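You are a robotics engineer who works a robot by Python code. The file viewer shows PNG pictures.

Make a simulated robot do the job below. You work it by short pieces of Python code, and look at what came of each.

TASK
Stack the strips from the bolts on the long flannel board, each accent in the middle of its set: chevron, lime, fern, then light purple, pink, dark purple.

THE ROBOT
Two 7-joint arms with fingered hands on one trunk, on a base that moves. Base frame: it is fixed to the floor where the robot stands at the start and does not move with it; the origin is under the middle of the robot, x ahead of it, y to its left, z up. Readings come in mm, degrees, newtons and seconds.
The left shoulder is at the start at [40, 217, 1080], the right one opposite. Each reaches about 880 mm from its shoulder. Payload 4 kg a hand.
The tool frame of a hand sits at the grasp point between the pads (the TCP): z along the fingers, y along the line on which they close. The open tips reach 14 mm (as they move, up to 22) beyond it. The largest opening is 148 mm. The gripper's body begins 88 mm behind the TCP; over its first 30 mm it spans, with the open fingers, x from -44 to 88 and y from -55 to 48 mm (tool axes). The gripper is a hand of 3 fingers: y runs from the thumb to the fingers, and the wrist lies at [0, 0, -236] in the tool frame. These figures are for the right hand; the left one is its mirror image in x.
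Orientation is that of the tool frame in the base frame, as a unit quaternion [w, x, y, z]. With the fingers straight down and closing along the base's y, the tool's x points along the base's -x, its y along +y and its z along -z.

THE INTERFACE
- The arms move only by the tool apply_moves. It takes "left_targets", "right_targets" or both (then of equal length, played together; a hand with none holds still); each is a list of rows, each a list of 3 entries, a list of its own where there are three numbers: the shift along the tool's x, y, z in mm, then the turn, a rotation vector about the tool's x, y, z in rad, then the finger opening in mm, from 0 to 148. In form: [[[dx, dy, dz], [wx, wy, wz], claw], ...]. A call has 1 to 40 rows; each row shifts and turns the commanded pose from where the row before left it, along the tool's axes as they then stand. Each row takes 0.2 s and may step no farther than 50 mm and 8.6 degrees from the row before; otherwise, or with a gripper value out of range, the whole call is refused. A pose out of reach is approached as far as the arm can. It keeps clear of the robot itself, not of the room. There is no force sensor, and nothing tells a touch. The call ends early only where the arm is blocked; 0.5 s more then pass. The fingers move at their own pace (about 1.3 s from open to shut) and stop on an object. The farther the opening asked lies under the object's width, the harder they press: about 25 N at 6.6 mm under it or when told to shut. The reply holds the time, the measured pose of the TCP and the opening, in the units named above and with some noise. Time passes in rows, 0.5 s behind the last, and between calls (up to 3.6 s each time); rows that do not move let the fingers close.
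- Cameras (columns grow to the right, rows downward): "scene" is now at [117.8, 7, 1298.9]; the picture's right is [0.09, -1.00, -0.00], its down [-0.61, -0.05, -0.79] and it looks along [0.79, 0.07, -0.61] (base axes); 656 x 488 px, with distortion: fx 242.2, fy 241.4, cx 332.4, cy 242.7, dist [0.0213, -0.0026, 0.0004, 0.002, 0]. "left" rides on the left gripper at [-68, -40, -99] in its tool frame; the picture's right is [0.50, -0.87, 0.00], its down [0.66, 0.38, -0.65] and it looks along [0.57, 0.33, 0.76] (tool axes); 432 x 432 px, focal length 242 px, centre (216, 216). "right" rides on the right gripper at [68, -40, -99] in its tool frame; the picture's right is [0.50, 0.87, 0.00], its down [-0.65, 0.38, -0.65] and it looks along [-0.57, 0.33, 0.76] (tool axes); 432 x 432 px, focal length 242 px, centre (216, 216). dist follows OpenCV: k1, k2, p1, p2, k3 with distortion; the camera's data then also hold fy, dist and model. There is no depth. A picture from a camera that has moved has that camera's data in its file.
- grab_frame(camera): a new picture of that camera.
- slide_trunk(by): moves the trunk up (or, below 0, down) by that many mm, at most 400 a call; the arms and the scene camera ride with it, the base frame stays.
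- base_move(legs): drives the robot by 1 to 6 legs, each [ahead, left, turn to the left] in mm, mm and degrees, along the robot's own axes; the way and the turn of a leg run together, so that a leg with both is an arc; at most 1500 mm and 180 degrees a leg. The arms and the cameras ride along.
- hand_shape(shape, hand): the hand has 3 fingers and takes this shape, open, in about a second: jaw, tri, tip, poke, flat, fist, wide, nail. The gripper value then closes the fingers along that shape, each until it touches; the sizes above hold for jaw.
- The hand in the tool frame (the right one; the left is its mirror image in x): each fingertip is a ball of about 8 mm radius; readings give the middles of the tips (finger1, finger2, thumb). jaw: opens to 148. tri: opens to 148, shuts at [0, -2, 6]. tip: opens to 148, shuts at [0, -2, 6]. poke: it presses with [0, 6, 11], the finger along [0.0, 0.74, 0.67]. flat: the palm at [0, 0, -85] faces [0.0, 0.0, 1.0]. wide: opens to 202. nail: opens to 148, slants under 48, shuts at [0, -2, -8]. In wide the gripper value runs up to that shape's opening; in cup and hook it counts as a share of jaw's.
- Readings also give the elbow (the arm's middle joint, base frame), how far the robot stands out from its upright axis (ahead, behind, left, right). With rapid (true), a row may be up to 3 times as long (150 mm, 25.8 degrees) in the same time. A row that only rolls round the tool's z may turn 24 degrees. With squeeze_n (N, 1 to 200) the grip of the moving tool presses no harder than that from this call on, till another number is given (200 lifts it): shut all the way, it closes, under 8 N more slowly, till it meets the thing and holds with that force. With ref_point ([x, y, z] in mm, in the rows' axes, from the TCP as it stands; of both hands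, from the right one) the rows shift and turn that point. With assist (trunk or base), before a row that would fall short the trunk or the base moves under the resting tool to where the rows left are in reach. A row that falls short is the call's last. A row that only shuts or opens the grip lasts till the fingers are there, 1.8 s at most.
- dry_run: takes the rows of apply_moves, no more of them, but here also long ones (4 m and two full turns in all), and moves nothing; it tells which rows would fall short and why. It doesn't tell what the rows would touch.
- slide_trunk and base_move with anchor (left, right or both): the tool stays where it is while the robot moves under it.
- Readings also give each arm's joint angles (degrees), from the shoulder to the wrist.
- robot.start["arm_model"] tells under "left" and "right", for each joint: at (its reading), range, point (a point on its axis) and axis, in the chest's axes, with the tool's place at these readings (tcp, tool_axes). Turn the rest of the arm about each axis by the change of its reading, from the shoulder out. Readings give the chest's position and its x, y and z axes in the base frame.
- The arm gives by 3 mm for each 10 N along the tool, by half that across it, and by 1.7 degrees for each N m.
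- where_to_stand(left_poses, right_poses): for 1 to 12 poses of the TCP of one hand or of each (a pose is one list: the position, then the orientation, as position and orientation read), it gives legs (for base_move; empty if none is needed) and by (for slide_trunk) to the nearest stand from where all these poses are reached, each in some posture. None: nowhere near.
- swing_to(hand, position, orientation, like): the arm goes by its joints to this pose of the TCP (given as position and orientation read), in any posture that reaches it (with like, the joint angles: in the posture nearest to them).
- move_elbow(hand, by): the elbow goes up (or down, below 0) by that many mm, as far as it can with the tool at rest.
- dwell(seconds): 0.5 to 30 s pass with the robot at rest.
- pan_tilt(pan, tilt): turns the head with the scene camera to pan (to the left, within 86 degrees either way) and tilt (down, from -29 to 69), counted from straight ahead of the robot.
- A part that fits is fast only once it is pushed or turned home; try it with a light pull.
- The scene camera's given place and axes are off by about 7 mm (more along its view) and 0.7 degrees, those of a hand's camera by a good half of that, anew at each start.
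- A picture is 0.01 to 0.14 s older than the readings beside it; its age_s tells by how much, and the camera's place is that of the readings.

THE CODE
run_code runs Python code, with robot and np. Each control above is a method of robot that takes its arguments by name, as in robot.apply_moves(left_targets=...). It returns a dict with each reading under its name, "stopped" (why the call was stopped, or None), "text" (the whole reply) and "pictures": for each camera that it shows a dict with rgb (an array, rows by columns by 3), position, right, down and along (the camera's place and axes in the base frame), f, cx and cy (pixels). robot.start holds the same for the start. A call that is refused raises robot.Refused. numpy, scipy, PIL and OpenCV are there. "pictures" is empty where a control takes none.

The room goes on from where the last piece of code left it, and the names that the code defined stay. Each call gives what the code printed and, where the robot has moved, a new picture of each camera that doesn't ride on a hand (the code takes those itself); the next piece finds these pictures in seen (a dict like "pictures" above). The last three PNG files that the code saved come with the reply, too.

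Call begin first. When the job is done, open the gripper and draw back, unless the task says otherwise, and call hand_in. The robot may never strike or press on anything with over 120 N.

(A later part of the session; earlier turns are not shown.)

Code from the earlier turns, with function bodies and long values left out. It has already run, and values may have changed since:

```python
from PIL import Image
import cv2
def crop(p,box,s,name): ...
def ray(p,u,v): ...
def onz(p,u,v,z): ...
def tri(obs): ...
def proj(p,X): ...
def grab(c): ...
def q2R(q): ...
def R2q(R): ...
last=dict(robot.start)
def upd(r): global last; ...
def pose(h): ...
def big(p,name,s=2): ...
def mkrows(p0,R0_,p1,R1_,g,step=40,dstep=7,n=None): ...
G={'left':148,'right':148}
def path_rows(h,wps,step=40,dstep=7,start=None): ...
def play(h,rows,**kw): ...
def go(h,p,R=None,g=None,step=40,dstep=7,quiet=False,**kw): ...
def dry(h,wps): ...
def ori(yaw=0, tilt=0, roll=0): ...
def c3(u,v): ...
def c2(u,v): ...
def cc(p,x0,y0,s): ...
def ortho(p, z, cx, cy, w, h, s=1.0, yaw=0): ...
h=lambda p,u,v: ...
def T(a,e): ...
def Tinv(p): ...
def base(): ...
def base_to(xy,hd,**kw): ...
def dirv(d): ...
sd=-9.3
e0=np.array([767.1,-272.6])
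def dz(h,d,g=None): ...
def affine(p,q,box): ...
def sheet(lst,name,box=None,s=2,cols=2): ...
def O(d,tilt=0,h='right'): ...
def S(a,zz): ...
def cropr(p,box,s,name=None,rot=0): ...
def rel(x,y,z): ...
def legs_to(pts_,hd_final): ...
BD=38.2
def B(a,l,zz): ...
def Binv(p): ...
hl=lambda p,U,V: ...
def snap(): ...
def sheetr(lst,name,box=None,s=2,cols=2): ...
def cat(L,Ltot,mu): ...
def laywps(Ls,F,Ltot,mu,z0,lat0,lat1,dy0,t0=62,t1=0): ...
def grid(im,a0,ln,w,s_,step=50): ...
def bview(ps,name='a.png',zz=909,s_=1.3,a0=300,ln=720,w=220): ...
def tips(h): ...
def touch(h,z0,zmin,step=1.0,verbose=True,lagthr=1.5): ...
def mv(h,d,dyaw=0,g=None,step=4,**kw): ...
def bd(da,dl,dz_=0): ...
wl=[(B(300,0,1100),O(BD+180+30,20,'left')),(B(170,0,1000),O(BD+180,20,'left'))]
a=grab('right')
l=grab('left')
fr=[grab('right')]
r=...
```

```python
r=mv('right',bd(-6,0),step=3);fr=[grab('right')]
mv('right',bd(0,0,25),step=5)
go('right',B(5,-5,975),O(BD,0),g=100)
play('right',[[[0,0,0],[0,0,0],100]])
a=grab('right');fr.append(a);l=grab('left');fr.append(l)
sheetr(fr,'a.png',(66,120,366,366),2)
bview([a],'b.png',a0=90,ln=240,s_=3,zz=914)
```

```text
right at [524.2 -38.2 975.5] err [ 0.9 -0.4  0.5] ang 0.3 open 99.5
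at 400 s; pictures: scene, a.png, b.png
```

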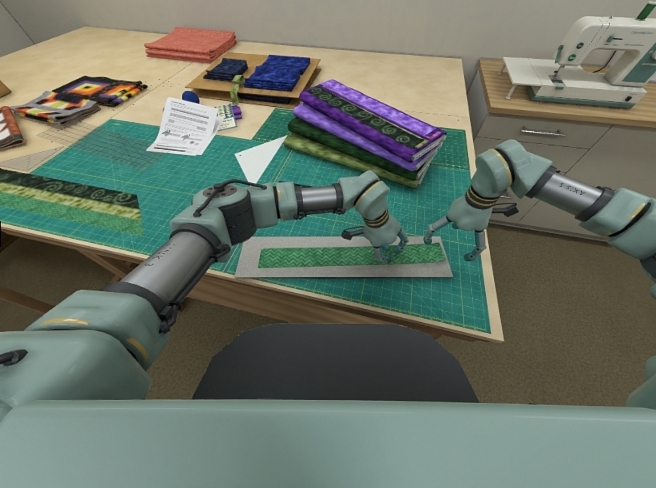

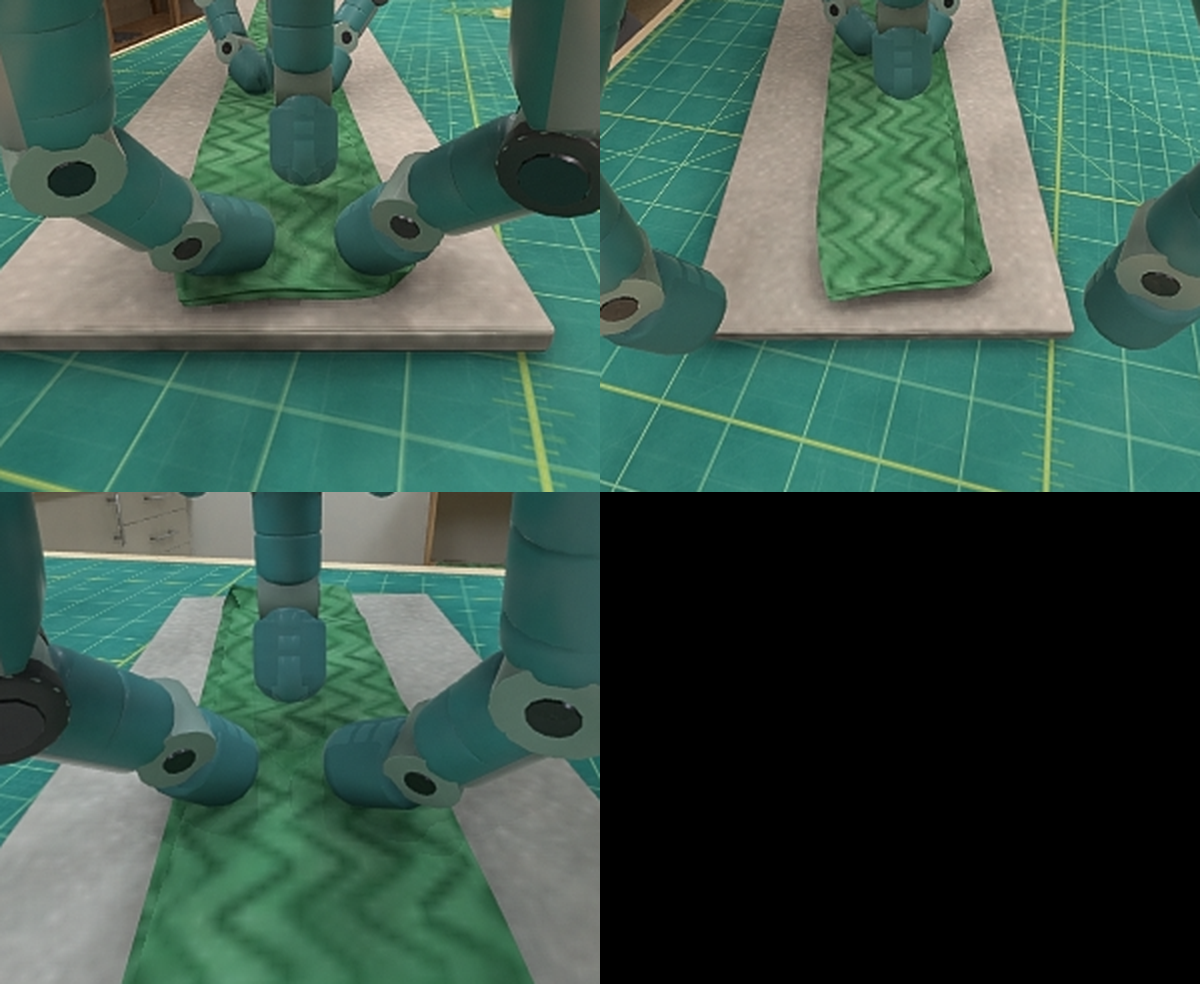

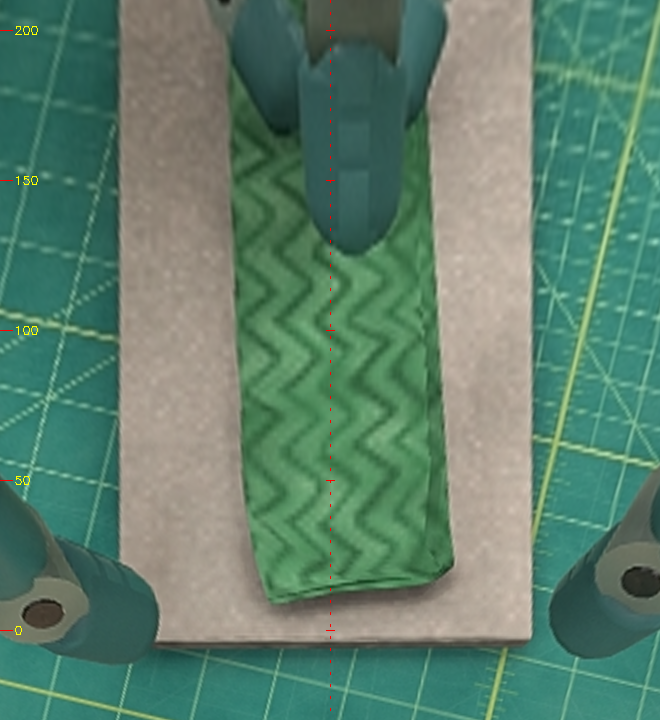

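```python
mv('left',bd(0,0,40),step=8)
go('left',B(480,0,1080),O(BD+180,0,'left'),g=148)
go('right',B(-40,-5,945),O(BD,30),g=100)
a=grab('right');l=grab('left');s=grab('scene')
cropr(a,(116,120,316,280),5,'b.png',180)
bview([l,s])
```

```text
left at [ 893.3  260.  1081.5] err [-0.2  0.2  1.5] ang 0.3 open 146.2
right at [485.5 -66.3 943.8] err [-2.5 -0.6 -1.2] ang 0.2 open 99.6
at 406 s; pictures: scene, b.png, a.png
```

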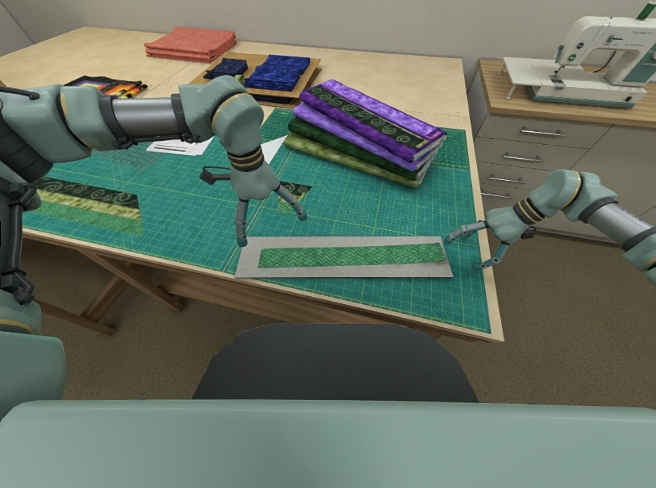

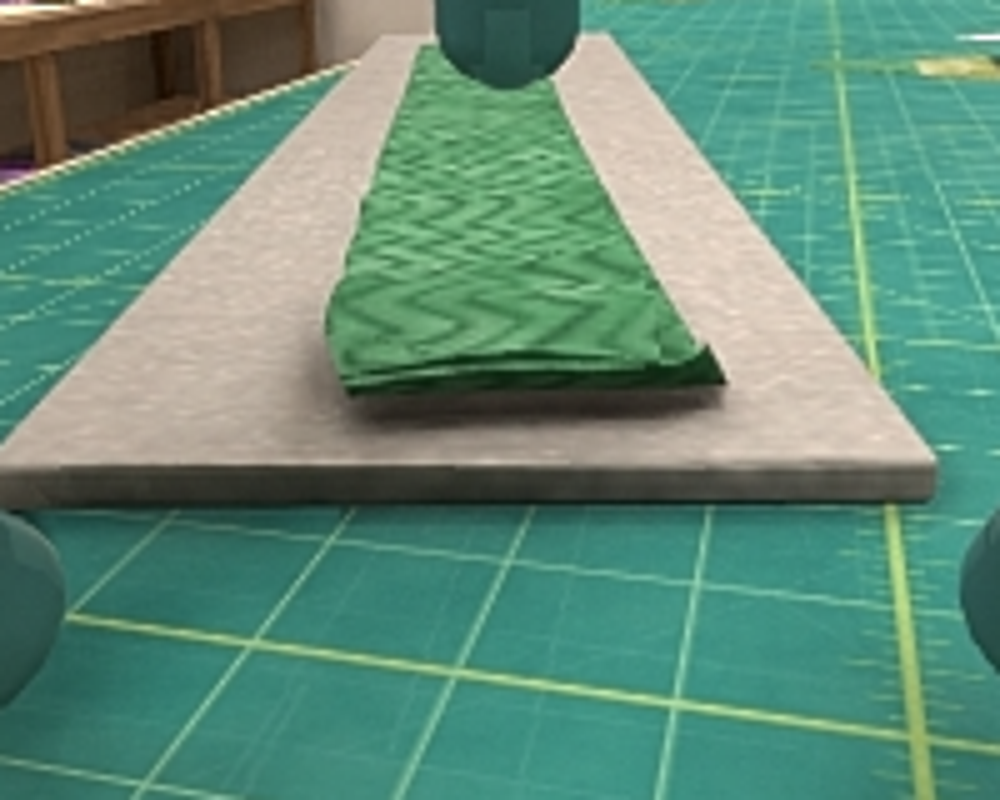

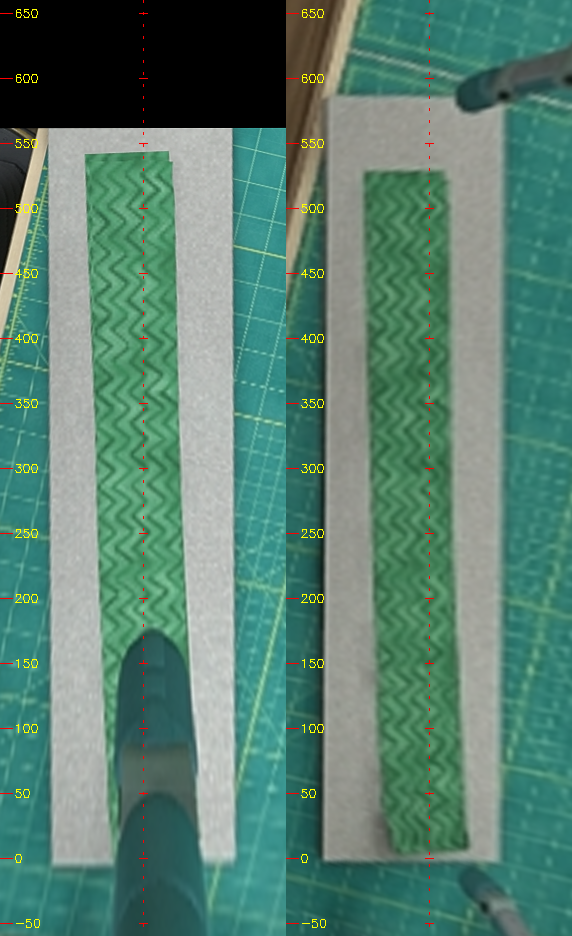

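```python
def play2(rl,rr,**kw):
    r=upd(robot.apply_moves(left_targets=rl,right_targets=rr,**kw));G['left']=rl[-1][2];G['right']=rr[-1][2]
    if r['stopped']: print('STOPPED',r['stopped'])
    return r
def mv2(dl,dr,n=4):
    p,R=pose('left');rl=mkrows(p,R,p+np.array(dl,float),R,G['left'],n=n)
    p,R=pose('right');rr=mkrows(p,R,p+np.array(dr,float),R,G['right'],n=n)
    return play2(rl,rr)
def setg(h,g): return play(h,[[[0,0,0],[0,0,0],g]])
go('right',B(-20,-5,980),O(BD,20));setg('right',20);setg('left',20)
go('right',B(62,-3,950),O(BD,20),step=20);go('right',B(62,-3,933),O(BD,20),step=6)
go('left',B(505,10,960),O(BD+180,20,'left'));go('left',B(505,10,933),O(BD+180,20,'left'),step=6)
zl=touch('left',933,926.5);zr=touch('right',933,926.5)
r=mv2(bd(8,1),bd(7,-6),n=5)
mv2(bd(0,0,30),bd(0,0,30))
go('left',B(480,0,1080),O(BD+180,0,'left'),g=148)
go('right',B(-20,-5,980),O(BD,20),g=100)
go('right',B(-40,-5,945),O(BD,30))
a=grab('right');l=grab('left');s=grab('scene')
cropr(a,(116,120,316,280),5,'b.png',180)
bview([l,s])
```

```text
right at [504.2 -53.2 979.7] err [ 0.5  0.1 -0.3] ang 0.5 open 99.6
right at [568.5  -0.3 951.6] err [1.6 0.7 1.6] ang 0.6 open 19.1
right at [566.7  -1.3 932.3] err [-0.2 -0.3 -0.7] ang 0.2 open 19.1
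left at [906.9 282.9 959.1] err [-0.1 -0.3 -0.9] ang 0.2 open 20.6
left at [907.5 283.3 934.9] err [0.5 0.1 1.9] ang 0.1 open 20.6
932.0 lag 2.8 scale -0.03 [0. 0. 0.] 20.6
931.0 lag 0.3 scale 1.04 [0. 0. 0.] 20.6
930.0 lag 0.9 scale 0.89 [0. 0. 0.] 20.6
929.0 lag 1.6 scale 0.31 [0. 0. 0.] 20.6
928.0 lag 1.4 scale 0.76 [0. 0. 0.] 20.6
927.0 lag 1.5 scale -0.06 [0. 0. 0.] 20.6
932.0 lag 1.5 scale -0.11 [0. 0. 0.] 19.1
931.0 lag 0.5 scale 1.45 [0. 0. 0.] 19.1
930.0 lag 1.2 scale -0.14 [0. 0. 0.] 19.1
929.0 lag 0.6 scale 0.23 [0. 0. 0.] 19.1
928.0 lag 1.2 scale 0.53 [0. 0. 0.] 19.1
927.0 lag 2.0 scale -0.14 [0. 0. 0.] 19.5
left at [ 893.   260.6 1082.1] err [-0.5  0.8  2.1] ang 0.1 open 147.0
right at [504.6 -54.2 978.8] err [ 0.9 -0.9 -1.2] ang 0.2 open 98.3
right at [489.5 -66.2 945.4] err [ 1.5 -0.5  0.4] ang 0.2 open 98.4
at 432 s; pictures: scene, b.png, a.png
```

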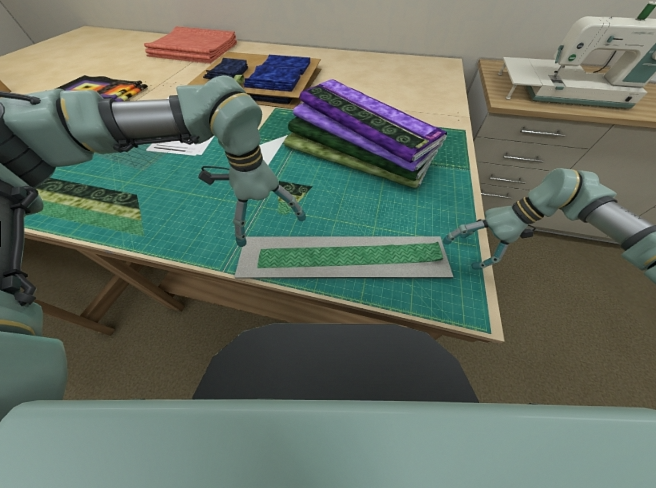

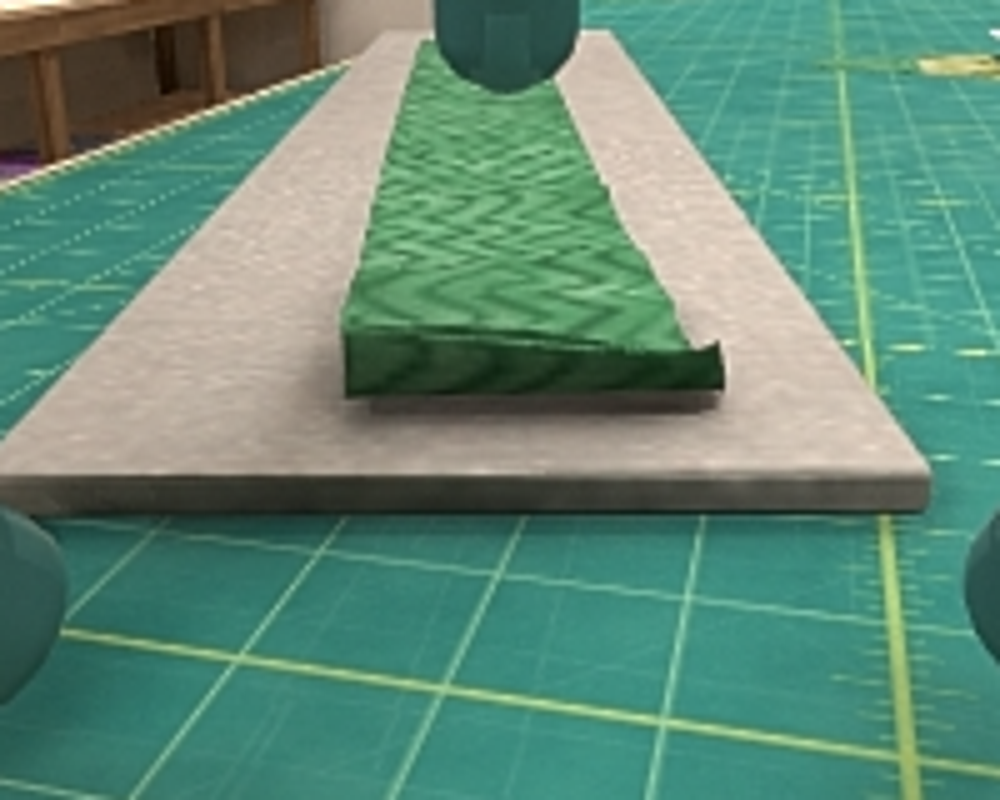

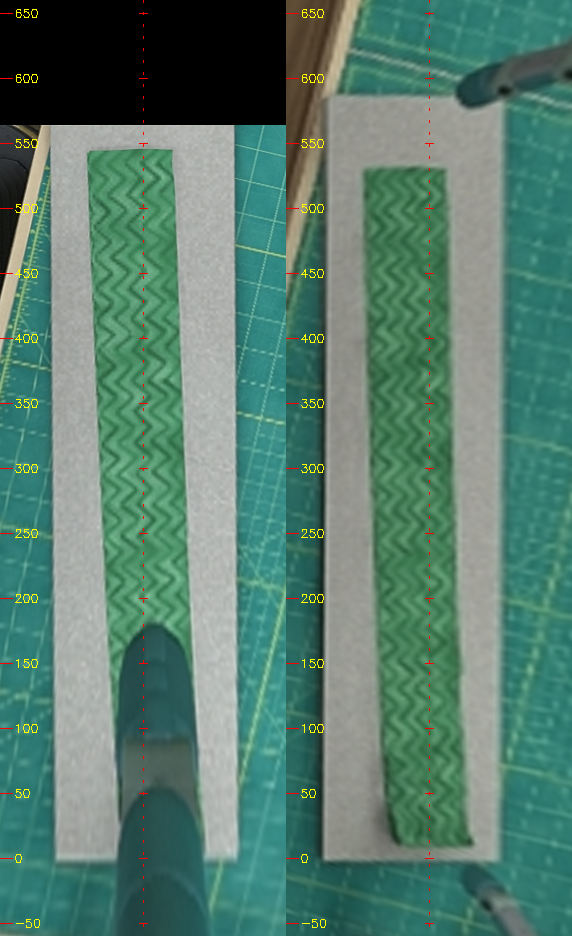

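```python
go('right',B(-20,-5,980),O(BD,20));setg('right',20)
go('right',B(52,-9,950),O(BD,20),step=20);go('right',B(52,-9,933),O(BD,20),step=6)
zr=touch('right',933,926.5,verbose=False)
fr=[grab('right')]
for i in range(3):
    r=mv('right',bd(-4,0),step=3);print(Binv(r['right_position']),r['right_opening']);fr.append(grab('right'))
sheetr(fr,'a.png',(66,120,366,366),2)
```

```text
right at [500.7 -53.2 979.3] err [-3.   0.1 -0.7] ang 0.3 open 98.4
right at [562.7 -13.5 951.3] err [-0.  -1.6  1.3] ang 0.3 open 20.2
right at [563.7 -10.2 933. ] err [1.  1.7 0. ] ang 0.5 open 20.2
[ 50.9  -9.2 927.4] 19.7
[ 45.5  -8.5 928. ] 21.0
[ 42.4 -10.1 928.3] 20.5
at 443 s; pictures: scene, a.png
```

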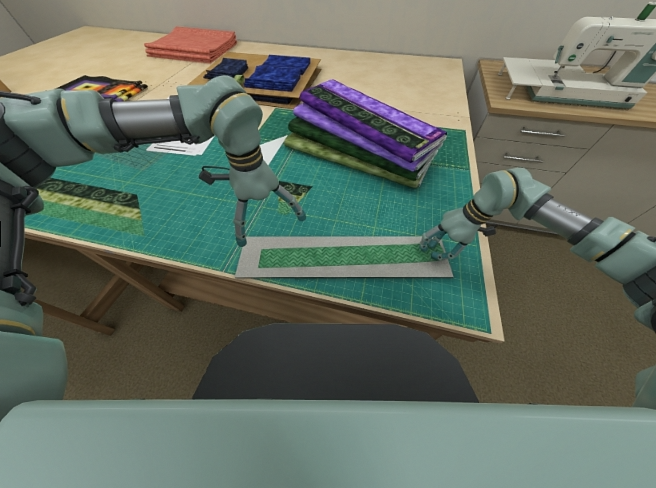

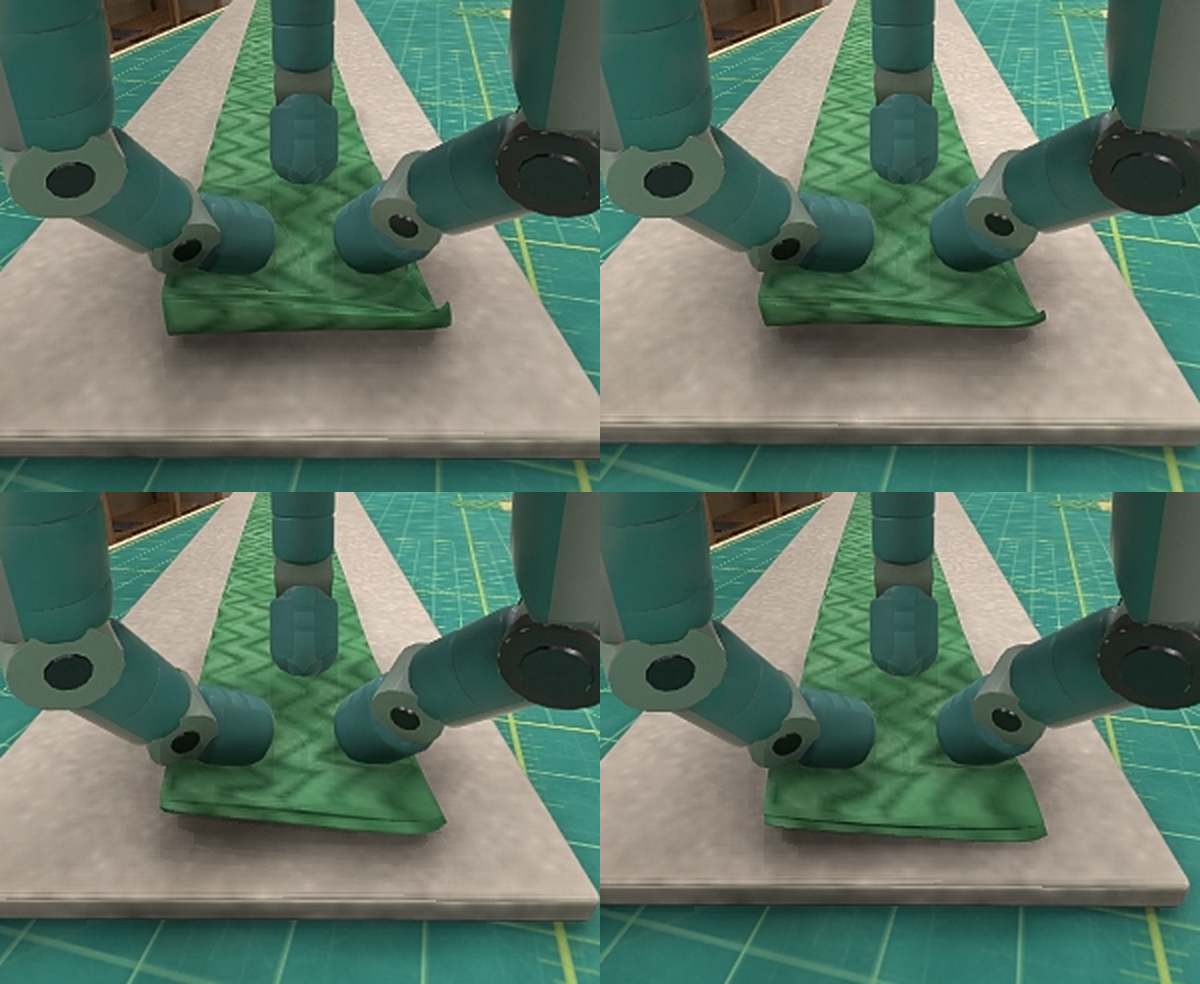

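```python
mv('right',bd(0,0,30),step=6)
go('right',B(-20,-5,980),O(BD,20),g=100)
go('right',B(-40,-5,945),O(BD,30))
a=grab('right');l=grab('left')
cropr(a,(116,120,316,280),5,'b.png',180)
go('right',B(20,0,1060),O(BD,0),g=148);b=grab('right')
bview([l,b],zz=912)
```

```text
right at [503.1 -54.1 979.5] err [-0.6 -0.8 -0.5] ang 0.4 open 97.5
right at [487.5 -65.6 944.8] err [-0.5  0.1 -0.2] ang 0.2 open 98.4
right at [ 532.   -22.5 1061. ] err [-0.   2.1  1. ] ang 0.3 open 148.1
at 448 s; pictures: scene, b.png, a.png
```

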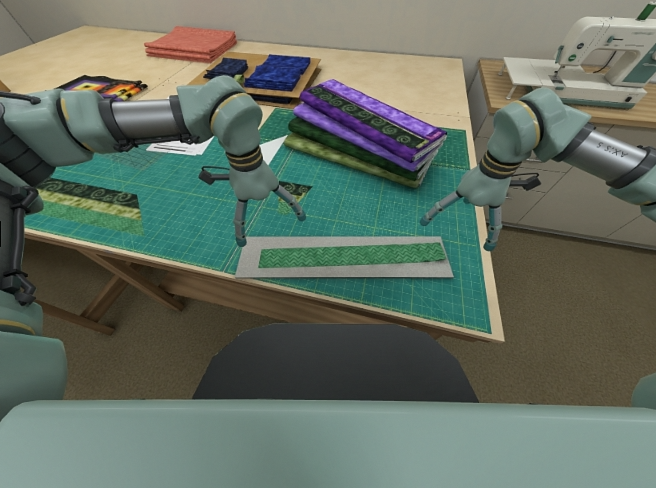

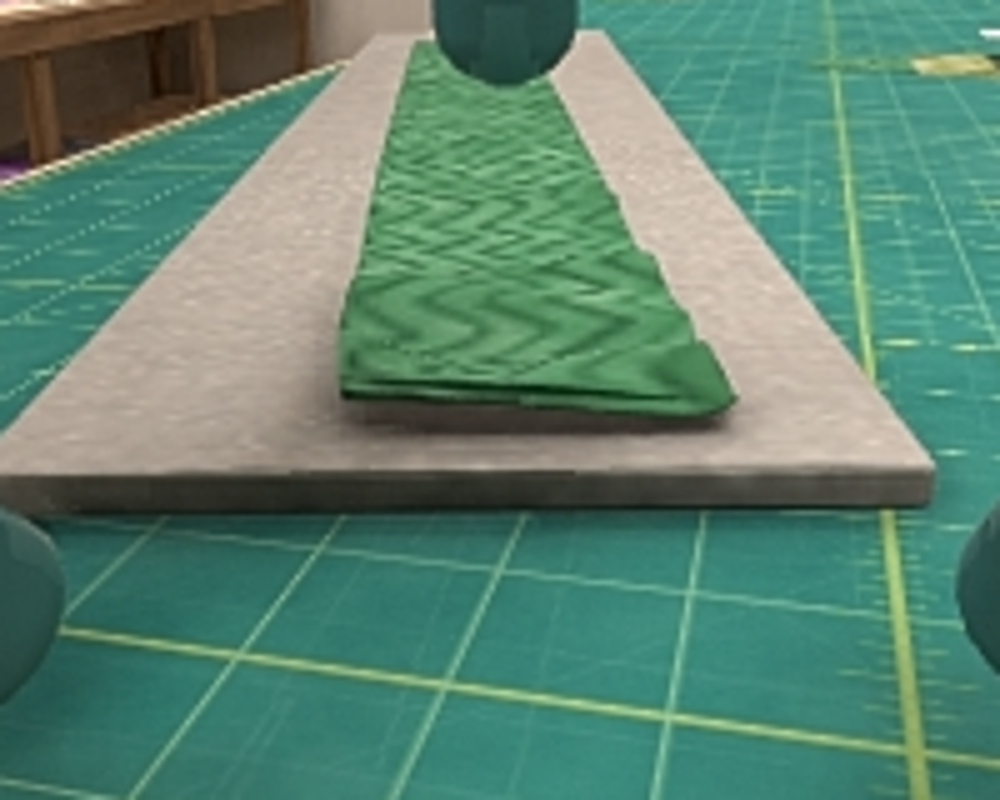

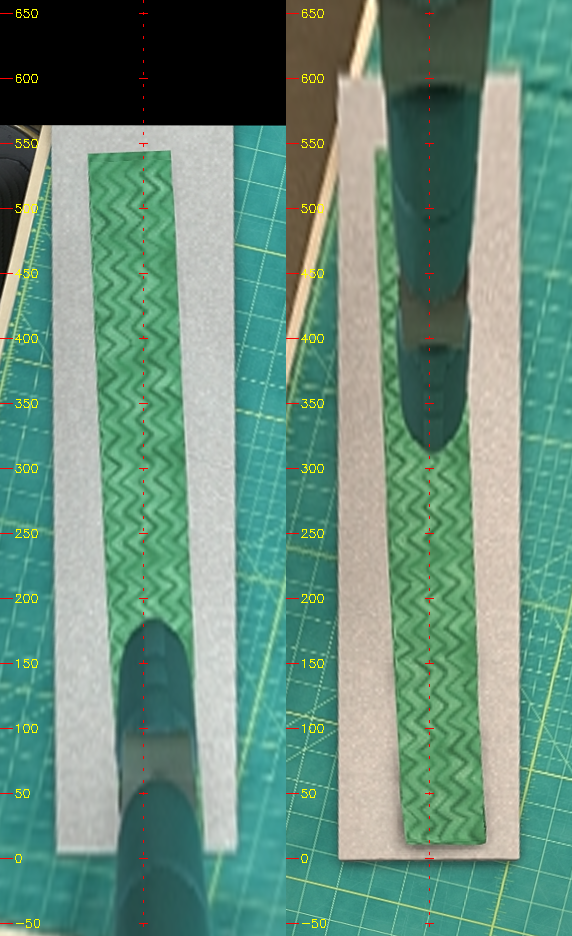

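```python
def travel_pose(right=True,left=True):
    hd=base()[2]
    if left:
        p=pose('left')[0];go('left',[p[0],p[1],max(p[2],1150)],quiet=True)
        go('left',rel(430,250,1280),O(hd-40,25,'left'),g=148,quiet=True)
    if right:
        p=pose('right')[0];go('right',[p[0],p[1],max(p[2],1150)],quiet=True)
        go('right',rel(450,-250,1250),O(hd+10,5),g=148,quiet=True)
def to_A():
    upd(robot.base_move(legs=[[0,0,float(24.5-base()[2])]]))
    r=upd(robot.base_move(legs=legs_to([T(-330,-335),T(-320,175)],24.5)));print('base',base(),Tinv(base()),r['stopped'],last['trunk travel left (down, up)'])
    upd(robot.pan_tilt(pan=-25,tilt=40))
s=grab('scene');Image.fromarray(grid(ortho(s,903,*B(300,-150,0)[:2],600,800,1.1,BD),300,800,600,1.1)).save('b.png')
travel_pose();to_A()
def sview(ps,name='a.png',zz=1062,s_=2.5,a0=60,ln=240,w=220):
    c=e0+a0*dirv(sd)
    im=np.hstack([grid(ortho(p,zz,c[0],c[1],w,ln,s_,sd),a0,ln,w,s_) for p in ps]);Image.fromarray(im).save(name)
go('right',S(-20,1230),O(sd,0));a=grab('right')
go('right',S(0,1140),O(sd,0));b=grab('right')
sview([a,b]);print(last['right_joint angles'])
```

```text
base [  95.9 -195.    24.2] [-318.2  176.9] None [-472.0, 33.0]
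right at [ 747.2 -271.1 1231.6] err [-0.2 -1.7  1.6] ang 0.3 open 148.1
right at [ 768.1 -273.  1139.8] err [ 1.  -0.4 -0.2] ang 0.2 open 148.1
[93.7, 44.4, -81.5, 72.3, -135.4, 126.1, 137.2]
at 472 s; pictures: scene, b.png, a.png
```

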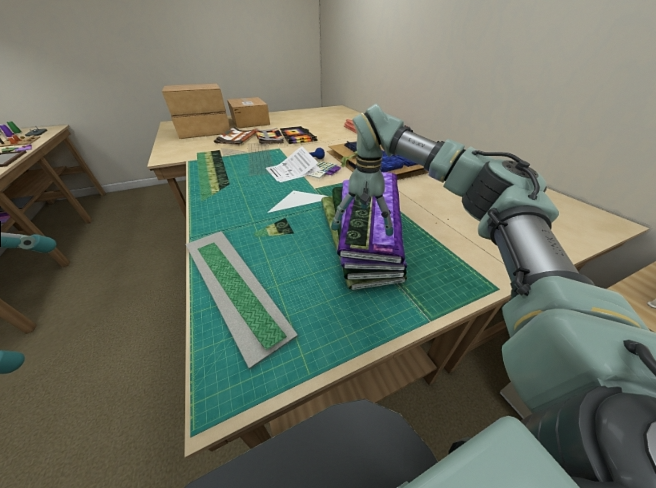

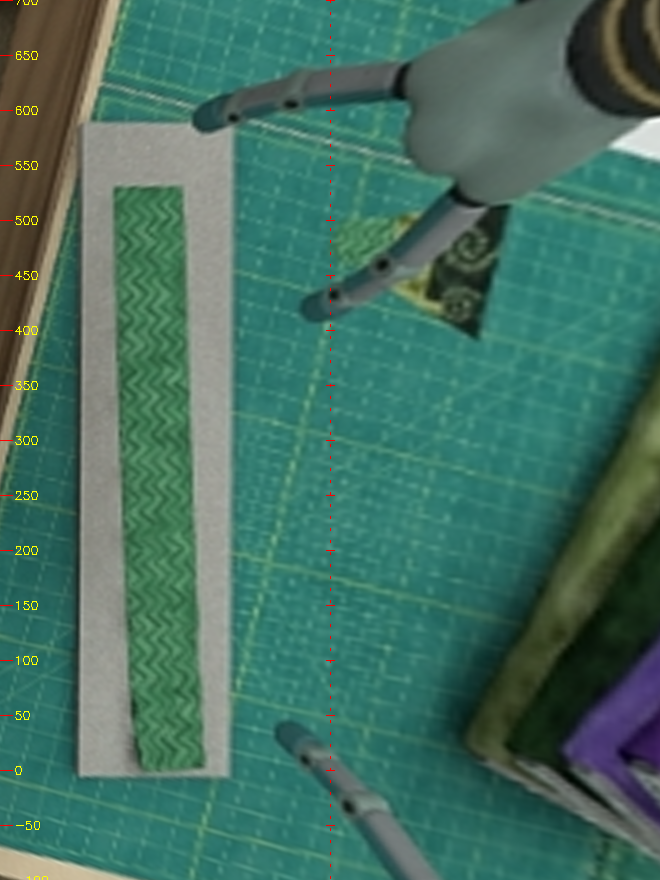

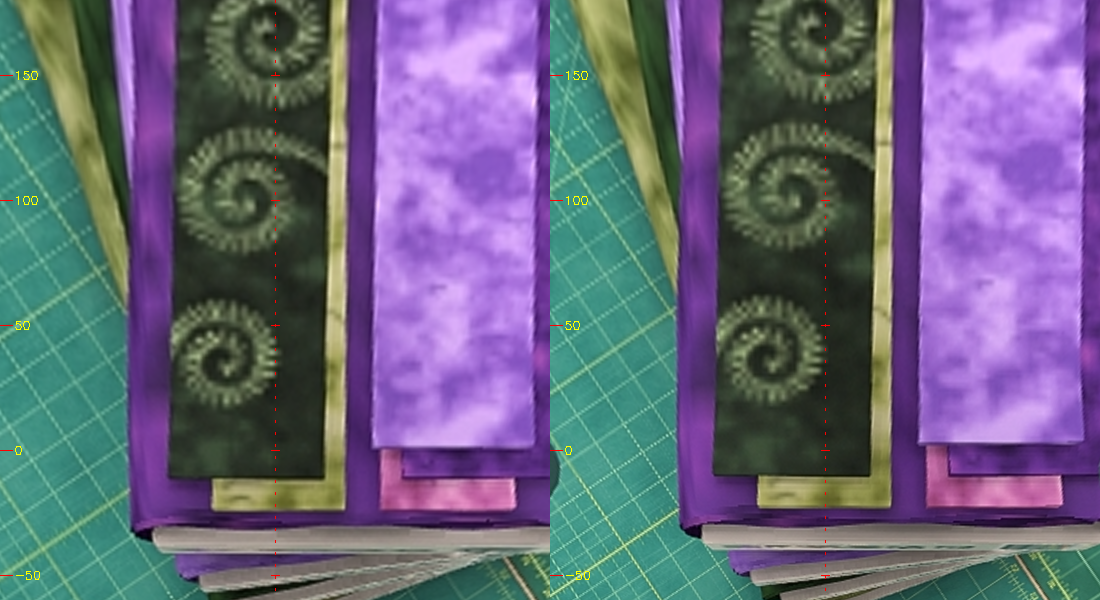

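```python
su=dirv(sd);sv=dirv(sd+90)
def S2(a,l,zz): return [*(e0+a*su+l*sv),zz]
def Sinv(p): d=np.array(p[:2])-e0; return np.array([d@su,d@sv,p[2]])
def mark(p,c,yaw,zz,s_=5,w=120,h_=120,hand='right'):
    im=ortho(p,zz,c[0],c[1],w,h_,s_,yaw).copy();u,v=dirv(yaw),dirv(yaw+90)
    for t in tips(hand):
        d=t[:2]-np.array(c[:2]);cv2.circle(im,(int(w*s_/2-d@v*s_),int(h_*s_/2-d@u*s_)),5,(255,0,0),-1)
    return im
go('right',S2(6,13,1110),O(-10.3,0),g=26);setg('right',26)
go('right',S2(6,13,1080),O(-10.3,0),step=8)
a=grab('right')
Image.fromarray(np.hstack([mark(a,S2(10,13,0),sd,zz) for zz in (1062,)])).save('a.png');big(a,'b.png')
```

```text
right at [ 775.9 -259.6 1111.4] err [0.8 1.1 1.4] ang 0.5 open 108.6
right at [ 775.5 -261.8 1078.6] err [ 0.4 -1.1 -1.4] ang 0.1 open 26.7
at 475 s; pictures: scene, a.png, b.png
```

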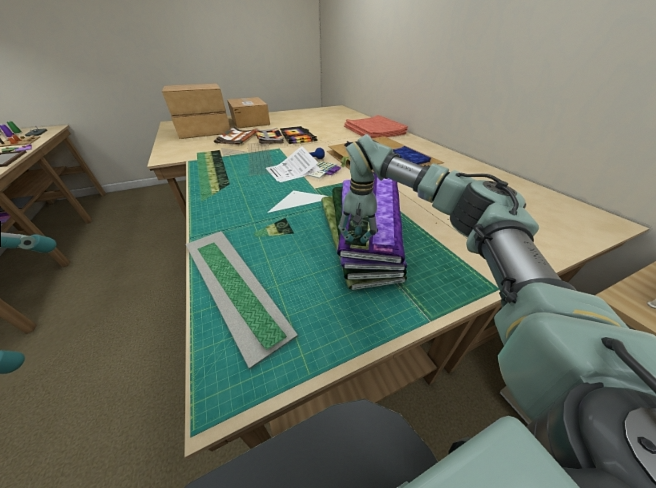

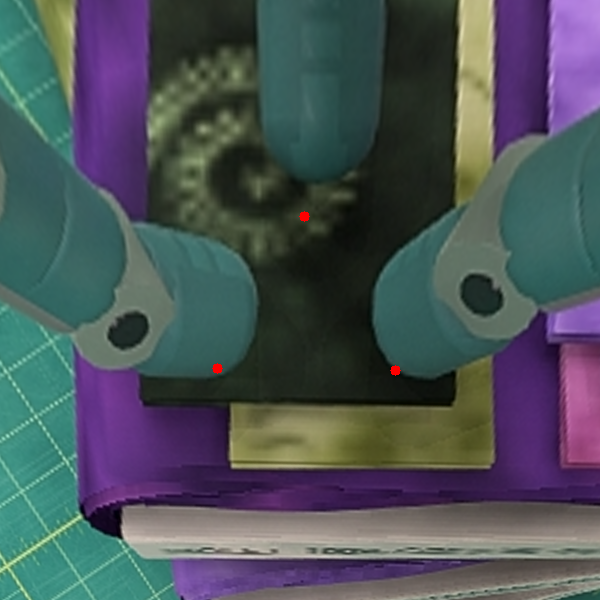

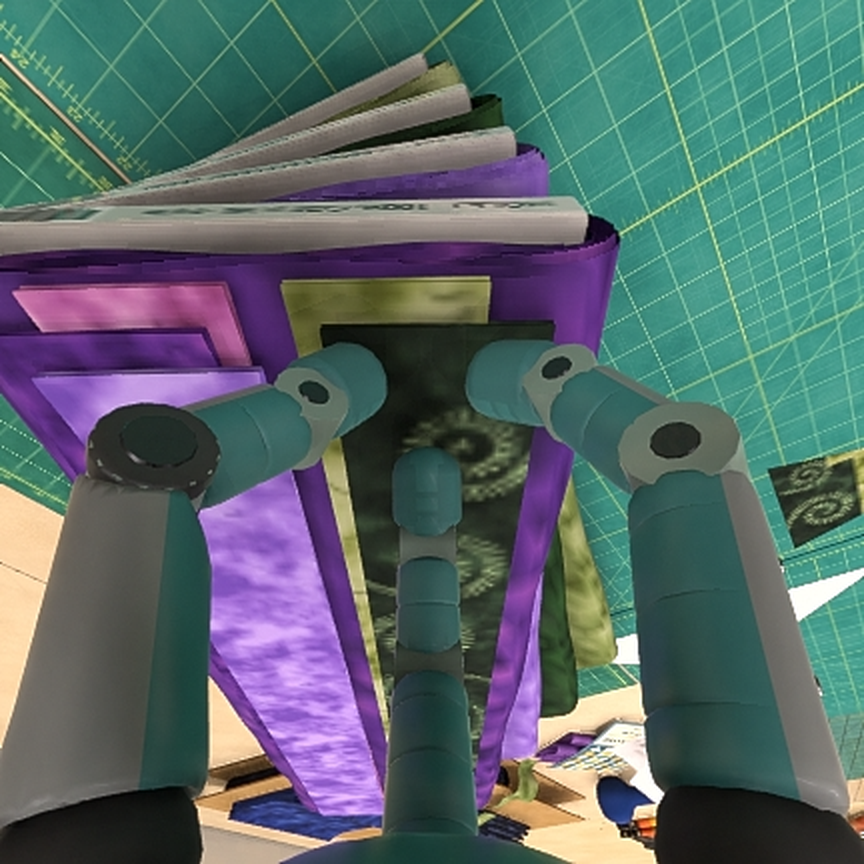

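```python
go('right',S2(6,16,1075),O(-10.3,0),step=4)
zc=touch('right',1075,1066)
a=grab('right')
Image.fromarray(mark(a,S2(10,13,0),sd,1062)).save('a.png');big(a,'b.png')
```

```text
right at [ 775.7 -257.  1075.5] err [0.1 0.8 0.5] ang 0.5 open 26.7
1074.0 lag 0.7 scale 0.46 [0. 0. 0.] 26.7
1073.0 lag 1.7 scale 0.07 [0. 0. 0.] 26.7
1072.0 lag 0.9 scale 0.45 [0. 0. 0.] 26.7
1071.0 lag 1.7 scale 0.11 [0. 0. 0.] 26.7
1070.0 lag 0.9 scale 0.59 [0. 0. 0.] 26.7
1069.0 lag 1.5 scale 0.29 [0. 0. 0.] 26.7
1068.0 lag 2.3 scale 0.16 [0. 0. 0.] 26.8
1067.0 lag 3.4 scale 0.03 [1.4 0.  0. ] 25.0
at 480 s; pictures: scene, a.png, b.png
```

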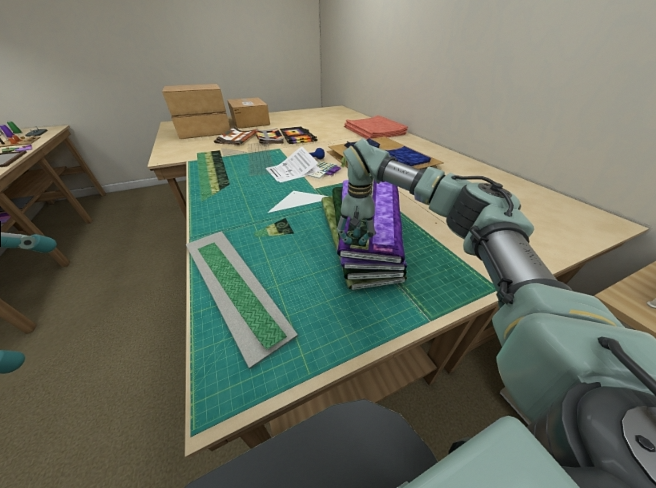

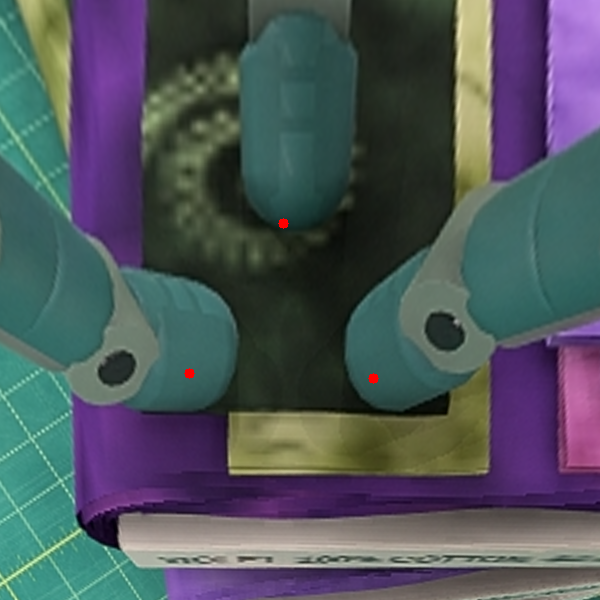

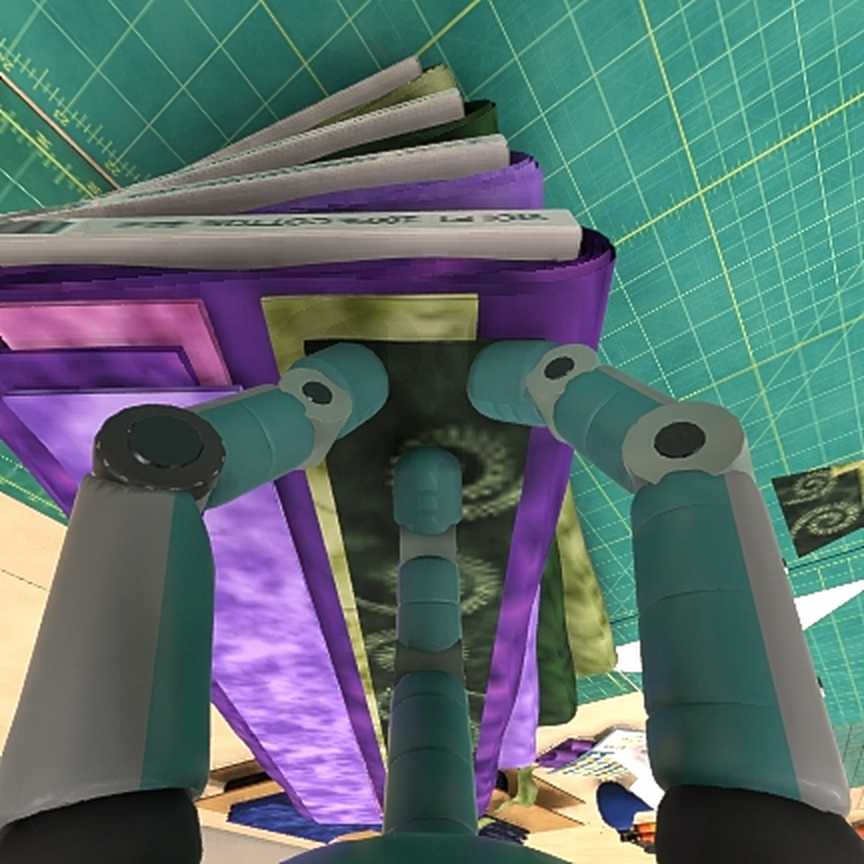

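```python
dz('right',1)
fr=[]
r=play('right',[[[0,0,0],[0,0,0],0]],squeeze_n=8);print(r['right_position'],r['right_opening'],r['right_fingertips']);fr.append(grab('right'))
r=play('right',[[[0,0,0],[0,0,0],0]]*3);print(r['right_position'],r['right_opening'],r['right_fingertips']);fr.append(grab('right'))
r=play('right',[[[0,0,-4],[0,0,0],0]]*3);print(r['right_position'],r['right_opening'],r['right_fingertips']);fr.append(grab('right'))
r=play('right',[[[0,0,-5],[0,0,0],0]]*5);print(r['right_position'],r['right_opening'],r['right_fingertips']);fr.append(grab('right'))
sheetr(fr,'a.png',(116,150,316,330),3)
```

```text
[774.7, -256.9, 1071.7] 7.2 [[12.2, 6.9, 6.3], [-11.6, 6.6, 5.9], [-0.5, -12.3, 7.0]]
[774.0, -257.0, 1071.2] 0.0 [[4.7, 3.4, 7.3], [-5.2, 3.4, 7.2], [-0.6, -4.1, 7.1]]
[775.1, -256.5, 1080.6] 0.0 [[5.4, 3.9, 6.9], [-6.0, 4.5, 7.1], [0.5, -5.6, 6.9]]
[774.2, -257.3, 1106.1] 0.0 [[4.9, 2.5, 7.4], [-4.8, 3.0, 7.4], [0.5, -5.6, 6.9]]
at 485 s; pictures: scene, a.png
```

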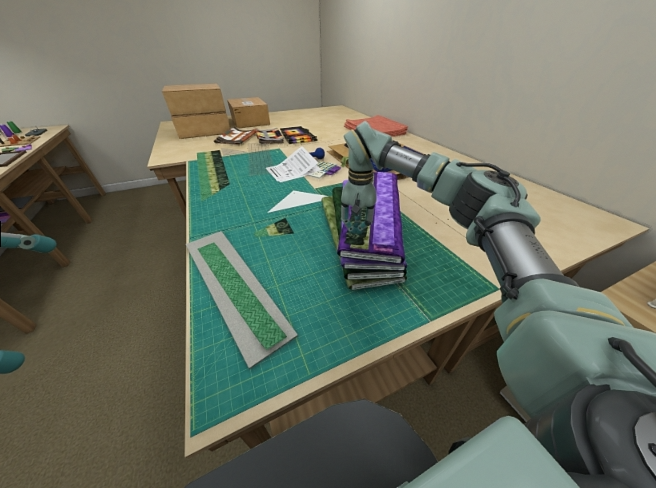

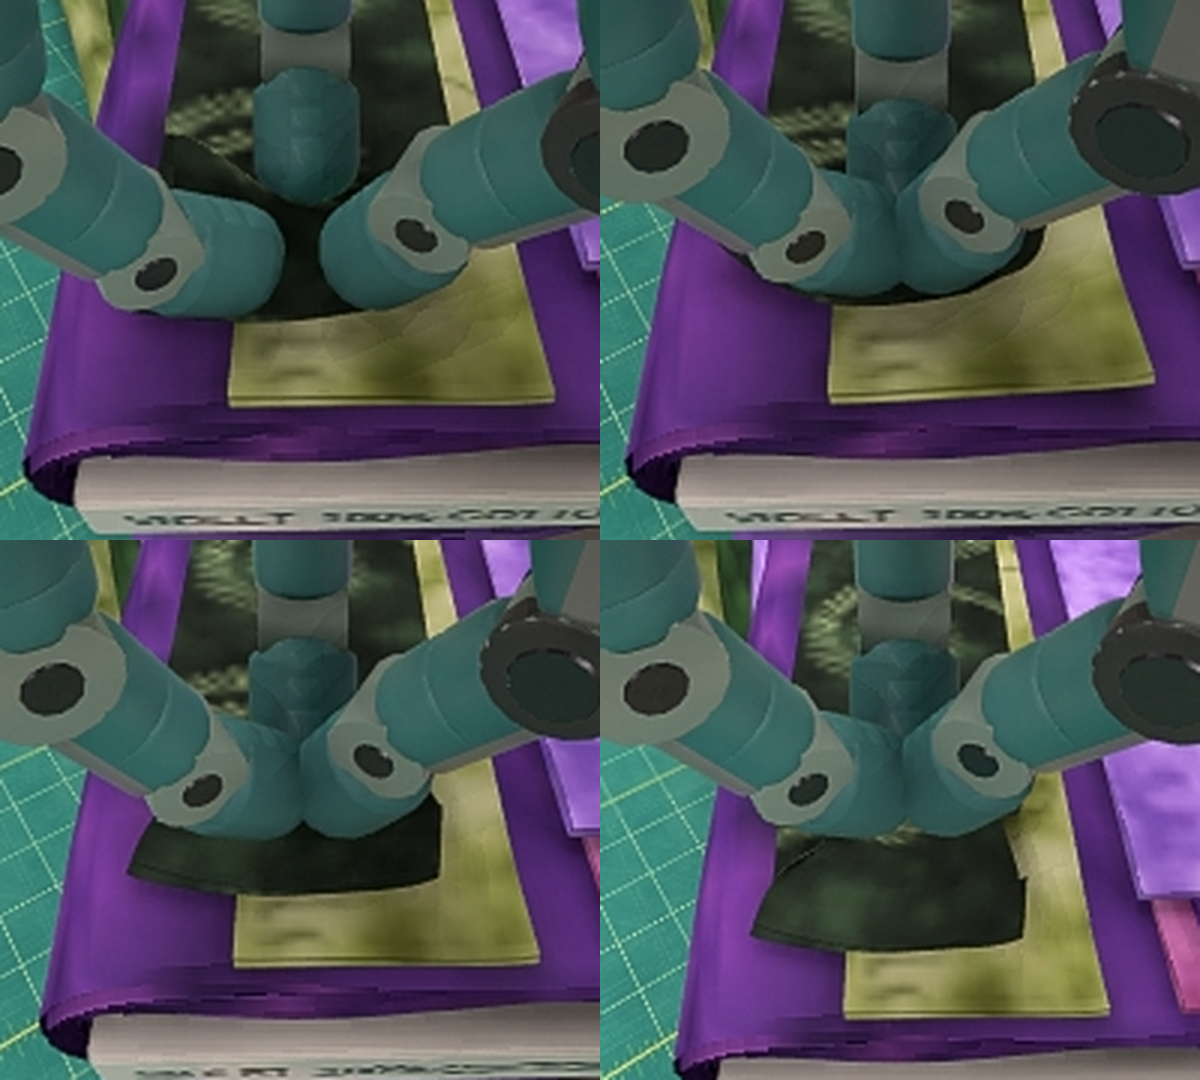

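```python
setg('right',42)
a=grab('right')
go('right',S2(-10,16,1105),O(-10.3,15));b=grab('right')
sheetr([a,b],'b.png',(116,120,316,330),3)
Image.fromarray(mark(a,S2(10,13,0),sd,1062)).save('a.png')
```

```text
right at [ 760.4 -252.9 1104.7] err [ 0.6  2.3 -0.3] ang 0.1 open 41.8
at 489 s; pictures: scene, b.png, a.png
```

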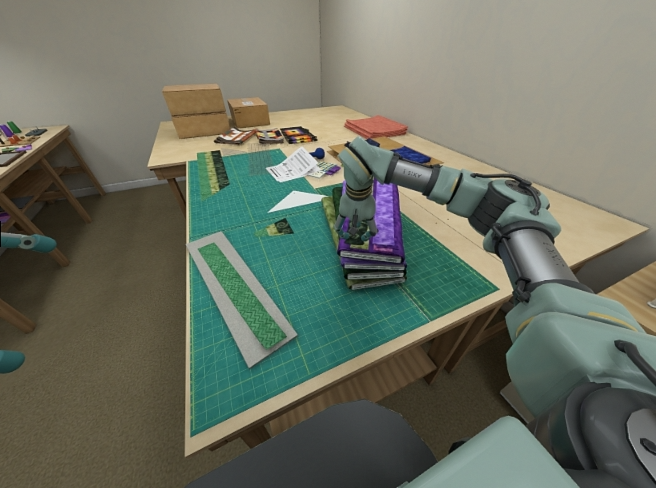

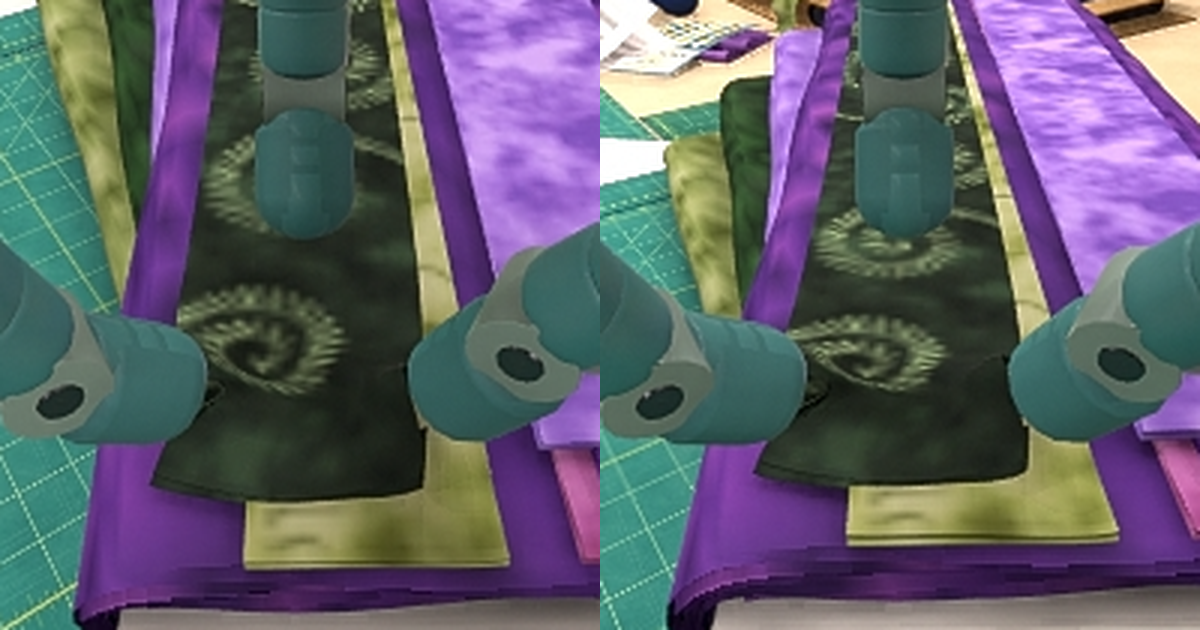

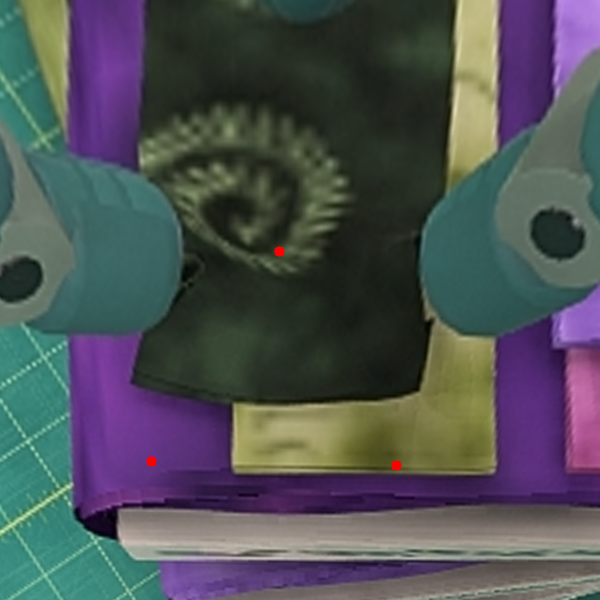

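```python
go('right',S2(10,19,1090),O(-10.3,0),step=10)
go('right',S2(10,19,1075),O(-10.3,0),step=5)
zc=touch('right',1075,1067,verbose=False);print(zc)
fr=[grab('right')]
r=play('right',[[[0,0,0],[0,0,0],0]],squeeze_n=8);print(r['right_position'],r['right_opening'],r['right_fingertips']);fr.append(grab('right'))
r=play('right',[[[0,0,0],[0,0,0],0]]*5);print(r['right_position'],r['right_opening'],r['right_fingertips']);fr.append(grab('right'))
r=play('right',[[[0,0,-4],[0,0,0],0]]*6);print(r['right_position'],r['right_opening'],r['right_fingertips']);fr.append(grab('right'))
sheetr(fr,'a.png',(116,150,316,330),3)
```

```text
right at [ 778.7 -256.4 1090.7] err [-1.3 -0.9  0.7] ang 0.4 open 41.8
right at [ 781.5 -256.  1073.9] err [ 1.5 -0.5 -1.1] ang 0.3 open 41.8
1067.0
[781.3, -256.9, 1069.9] 24.9 [[18.5, 9.4, 6.6], [-20.1, 11.3, 6.3], [0.3, -21.2, 6.0]]
[780.9, -254.5, 1069.2] 9.7 [[7.7, 4.3, 5.7], [-6.8, 1.6, 6.5], [0.4, -14.5, 5.6]]
[782.2, -256.9, 1090.0] 9.8 [[8.2, 3.1, 6.3], [-6.8, 1.6, 6.5], [-0.1, -15.1, 4.3]]
at 499 s; pictures: scene, a.png
```

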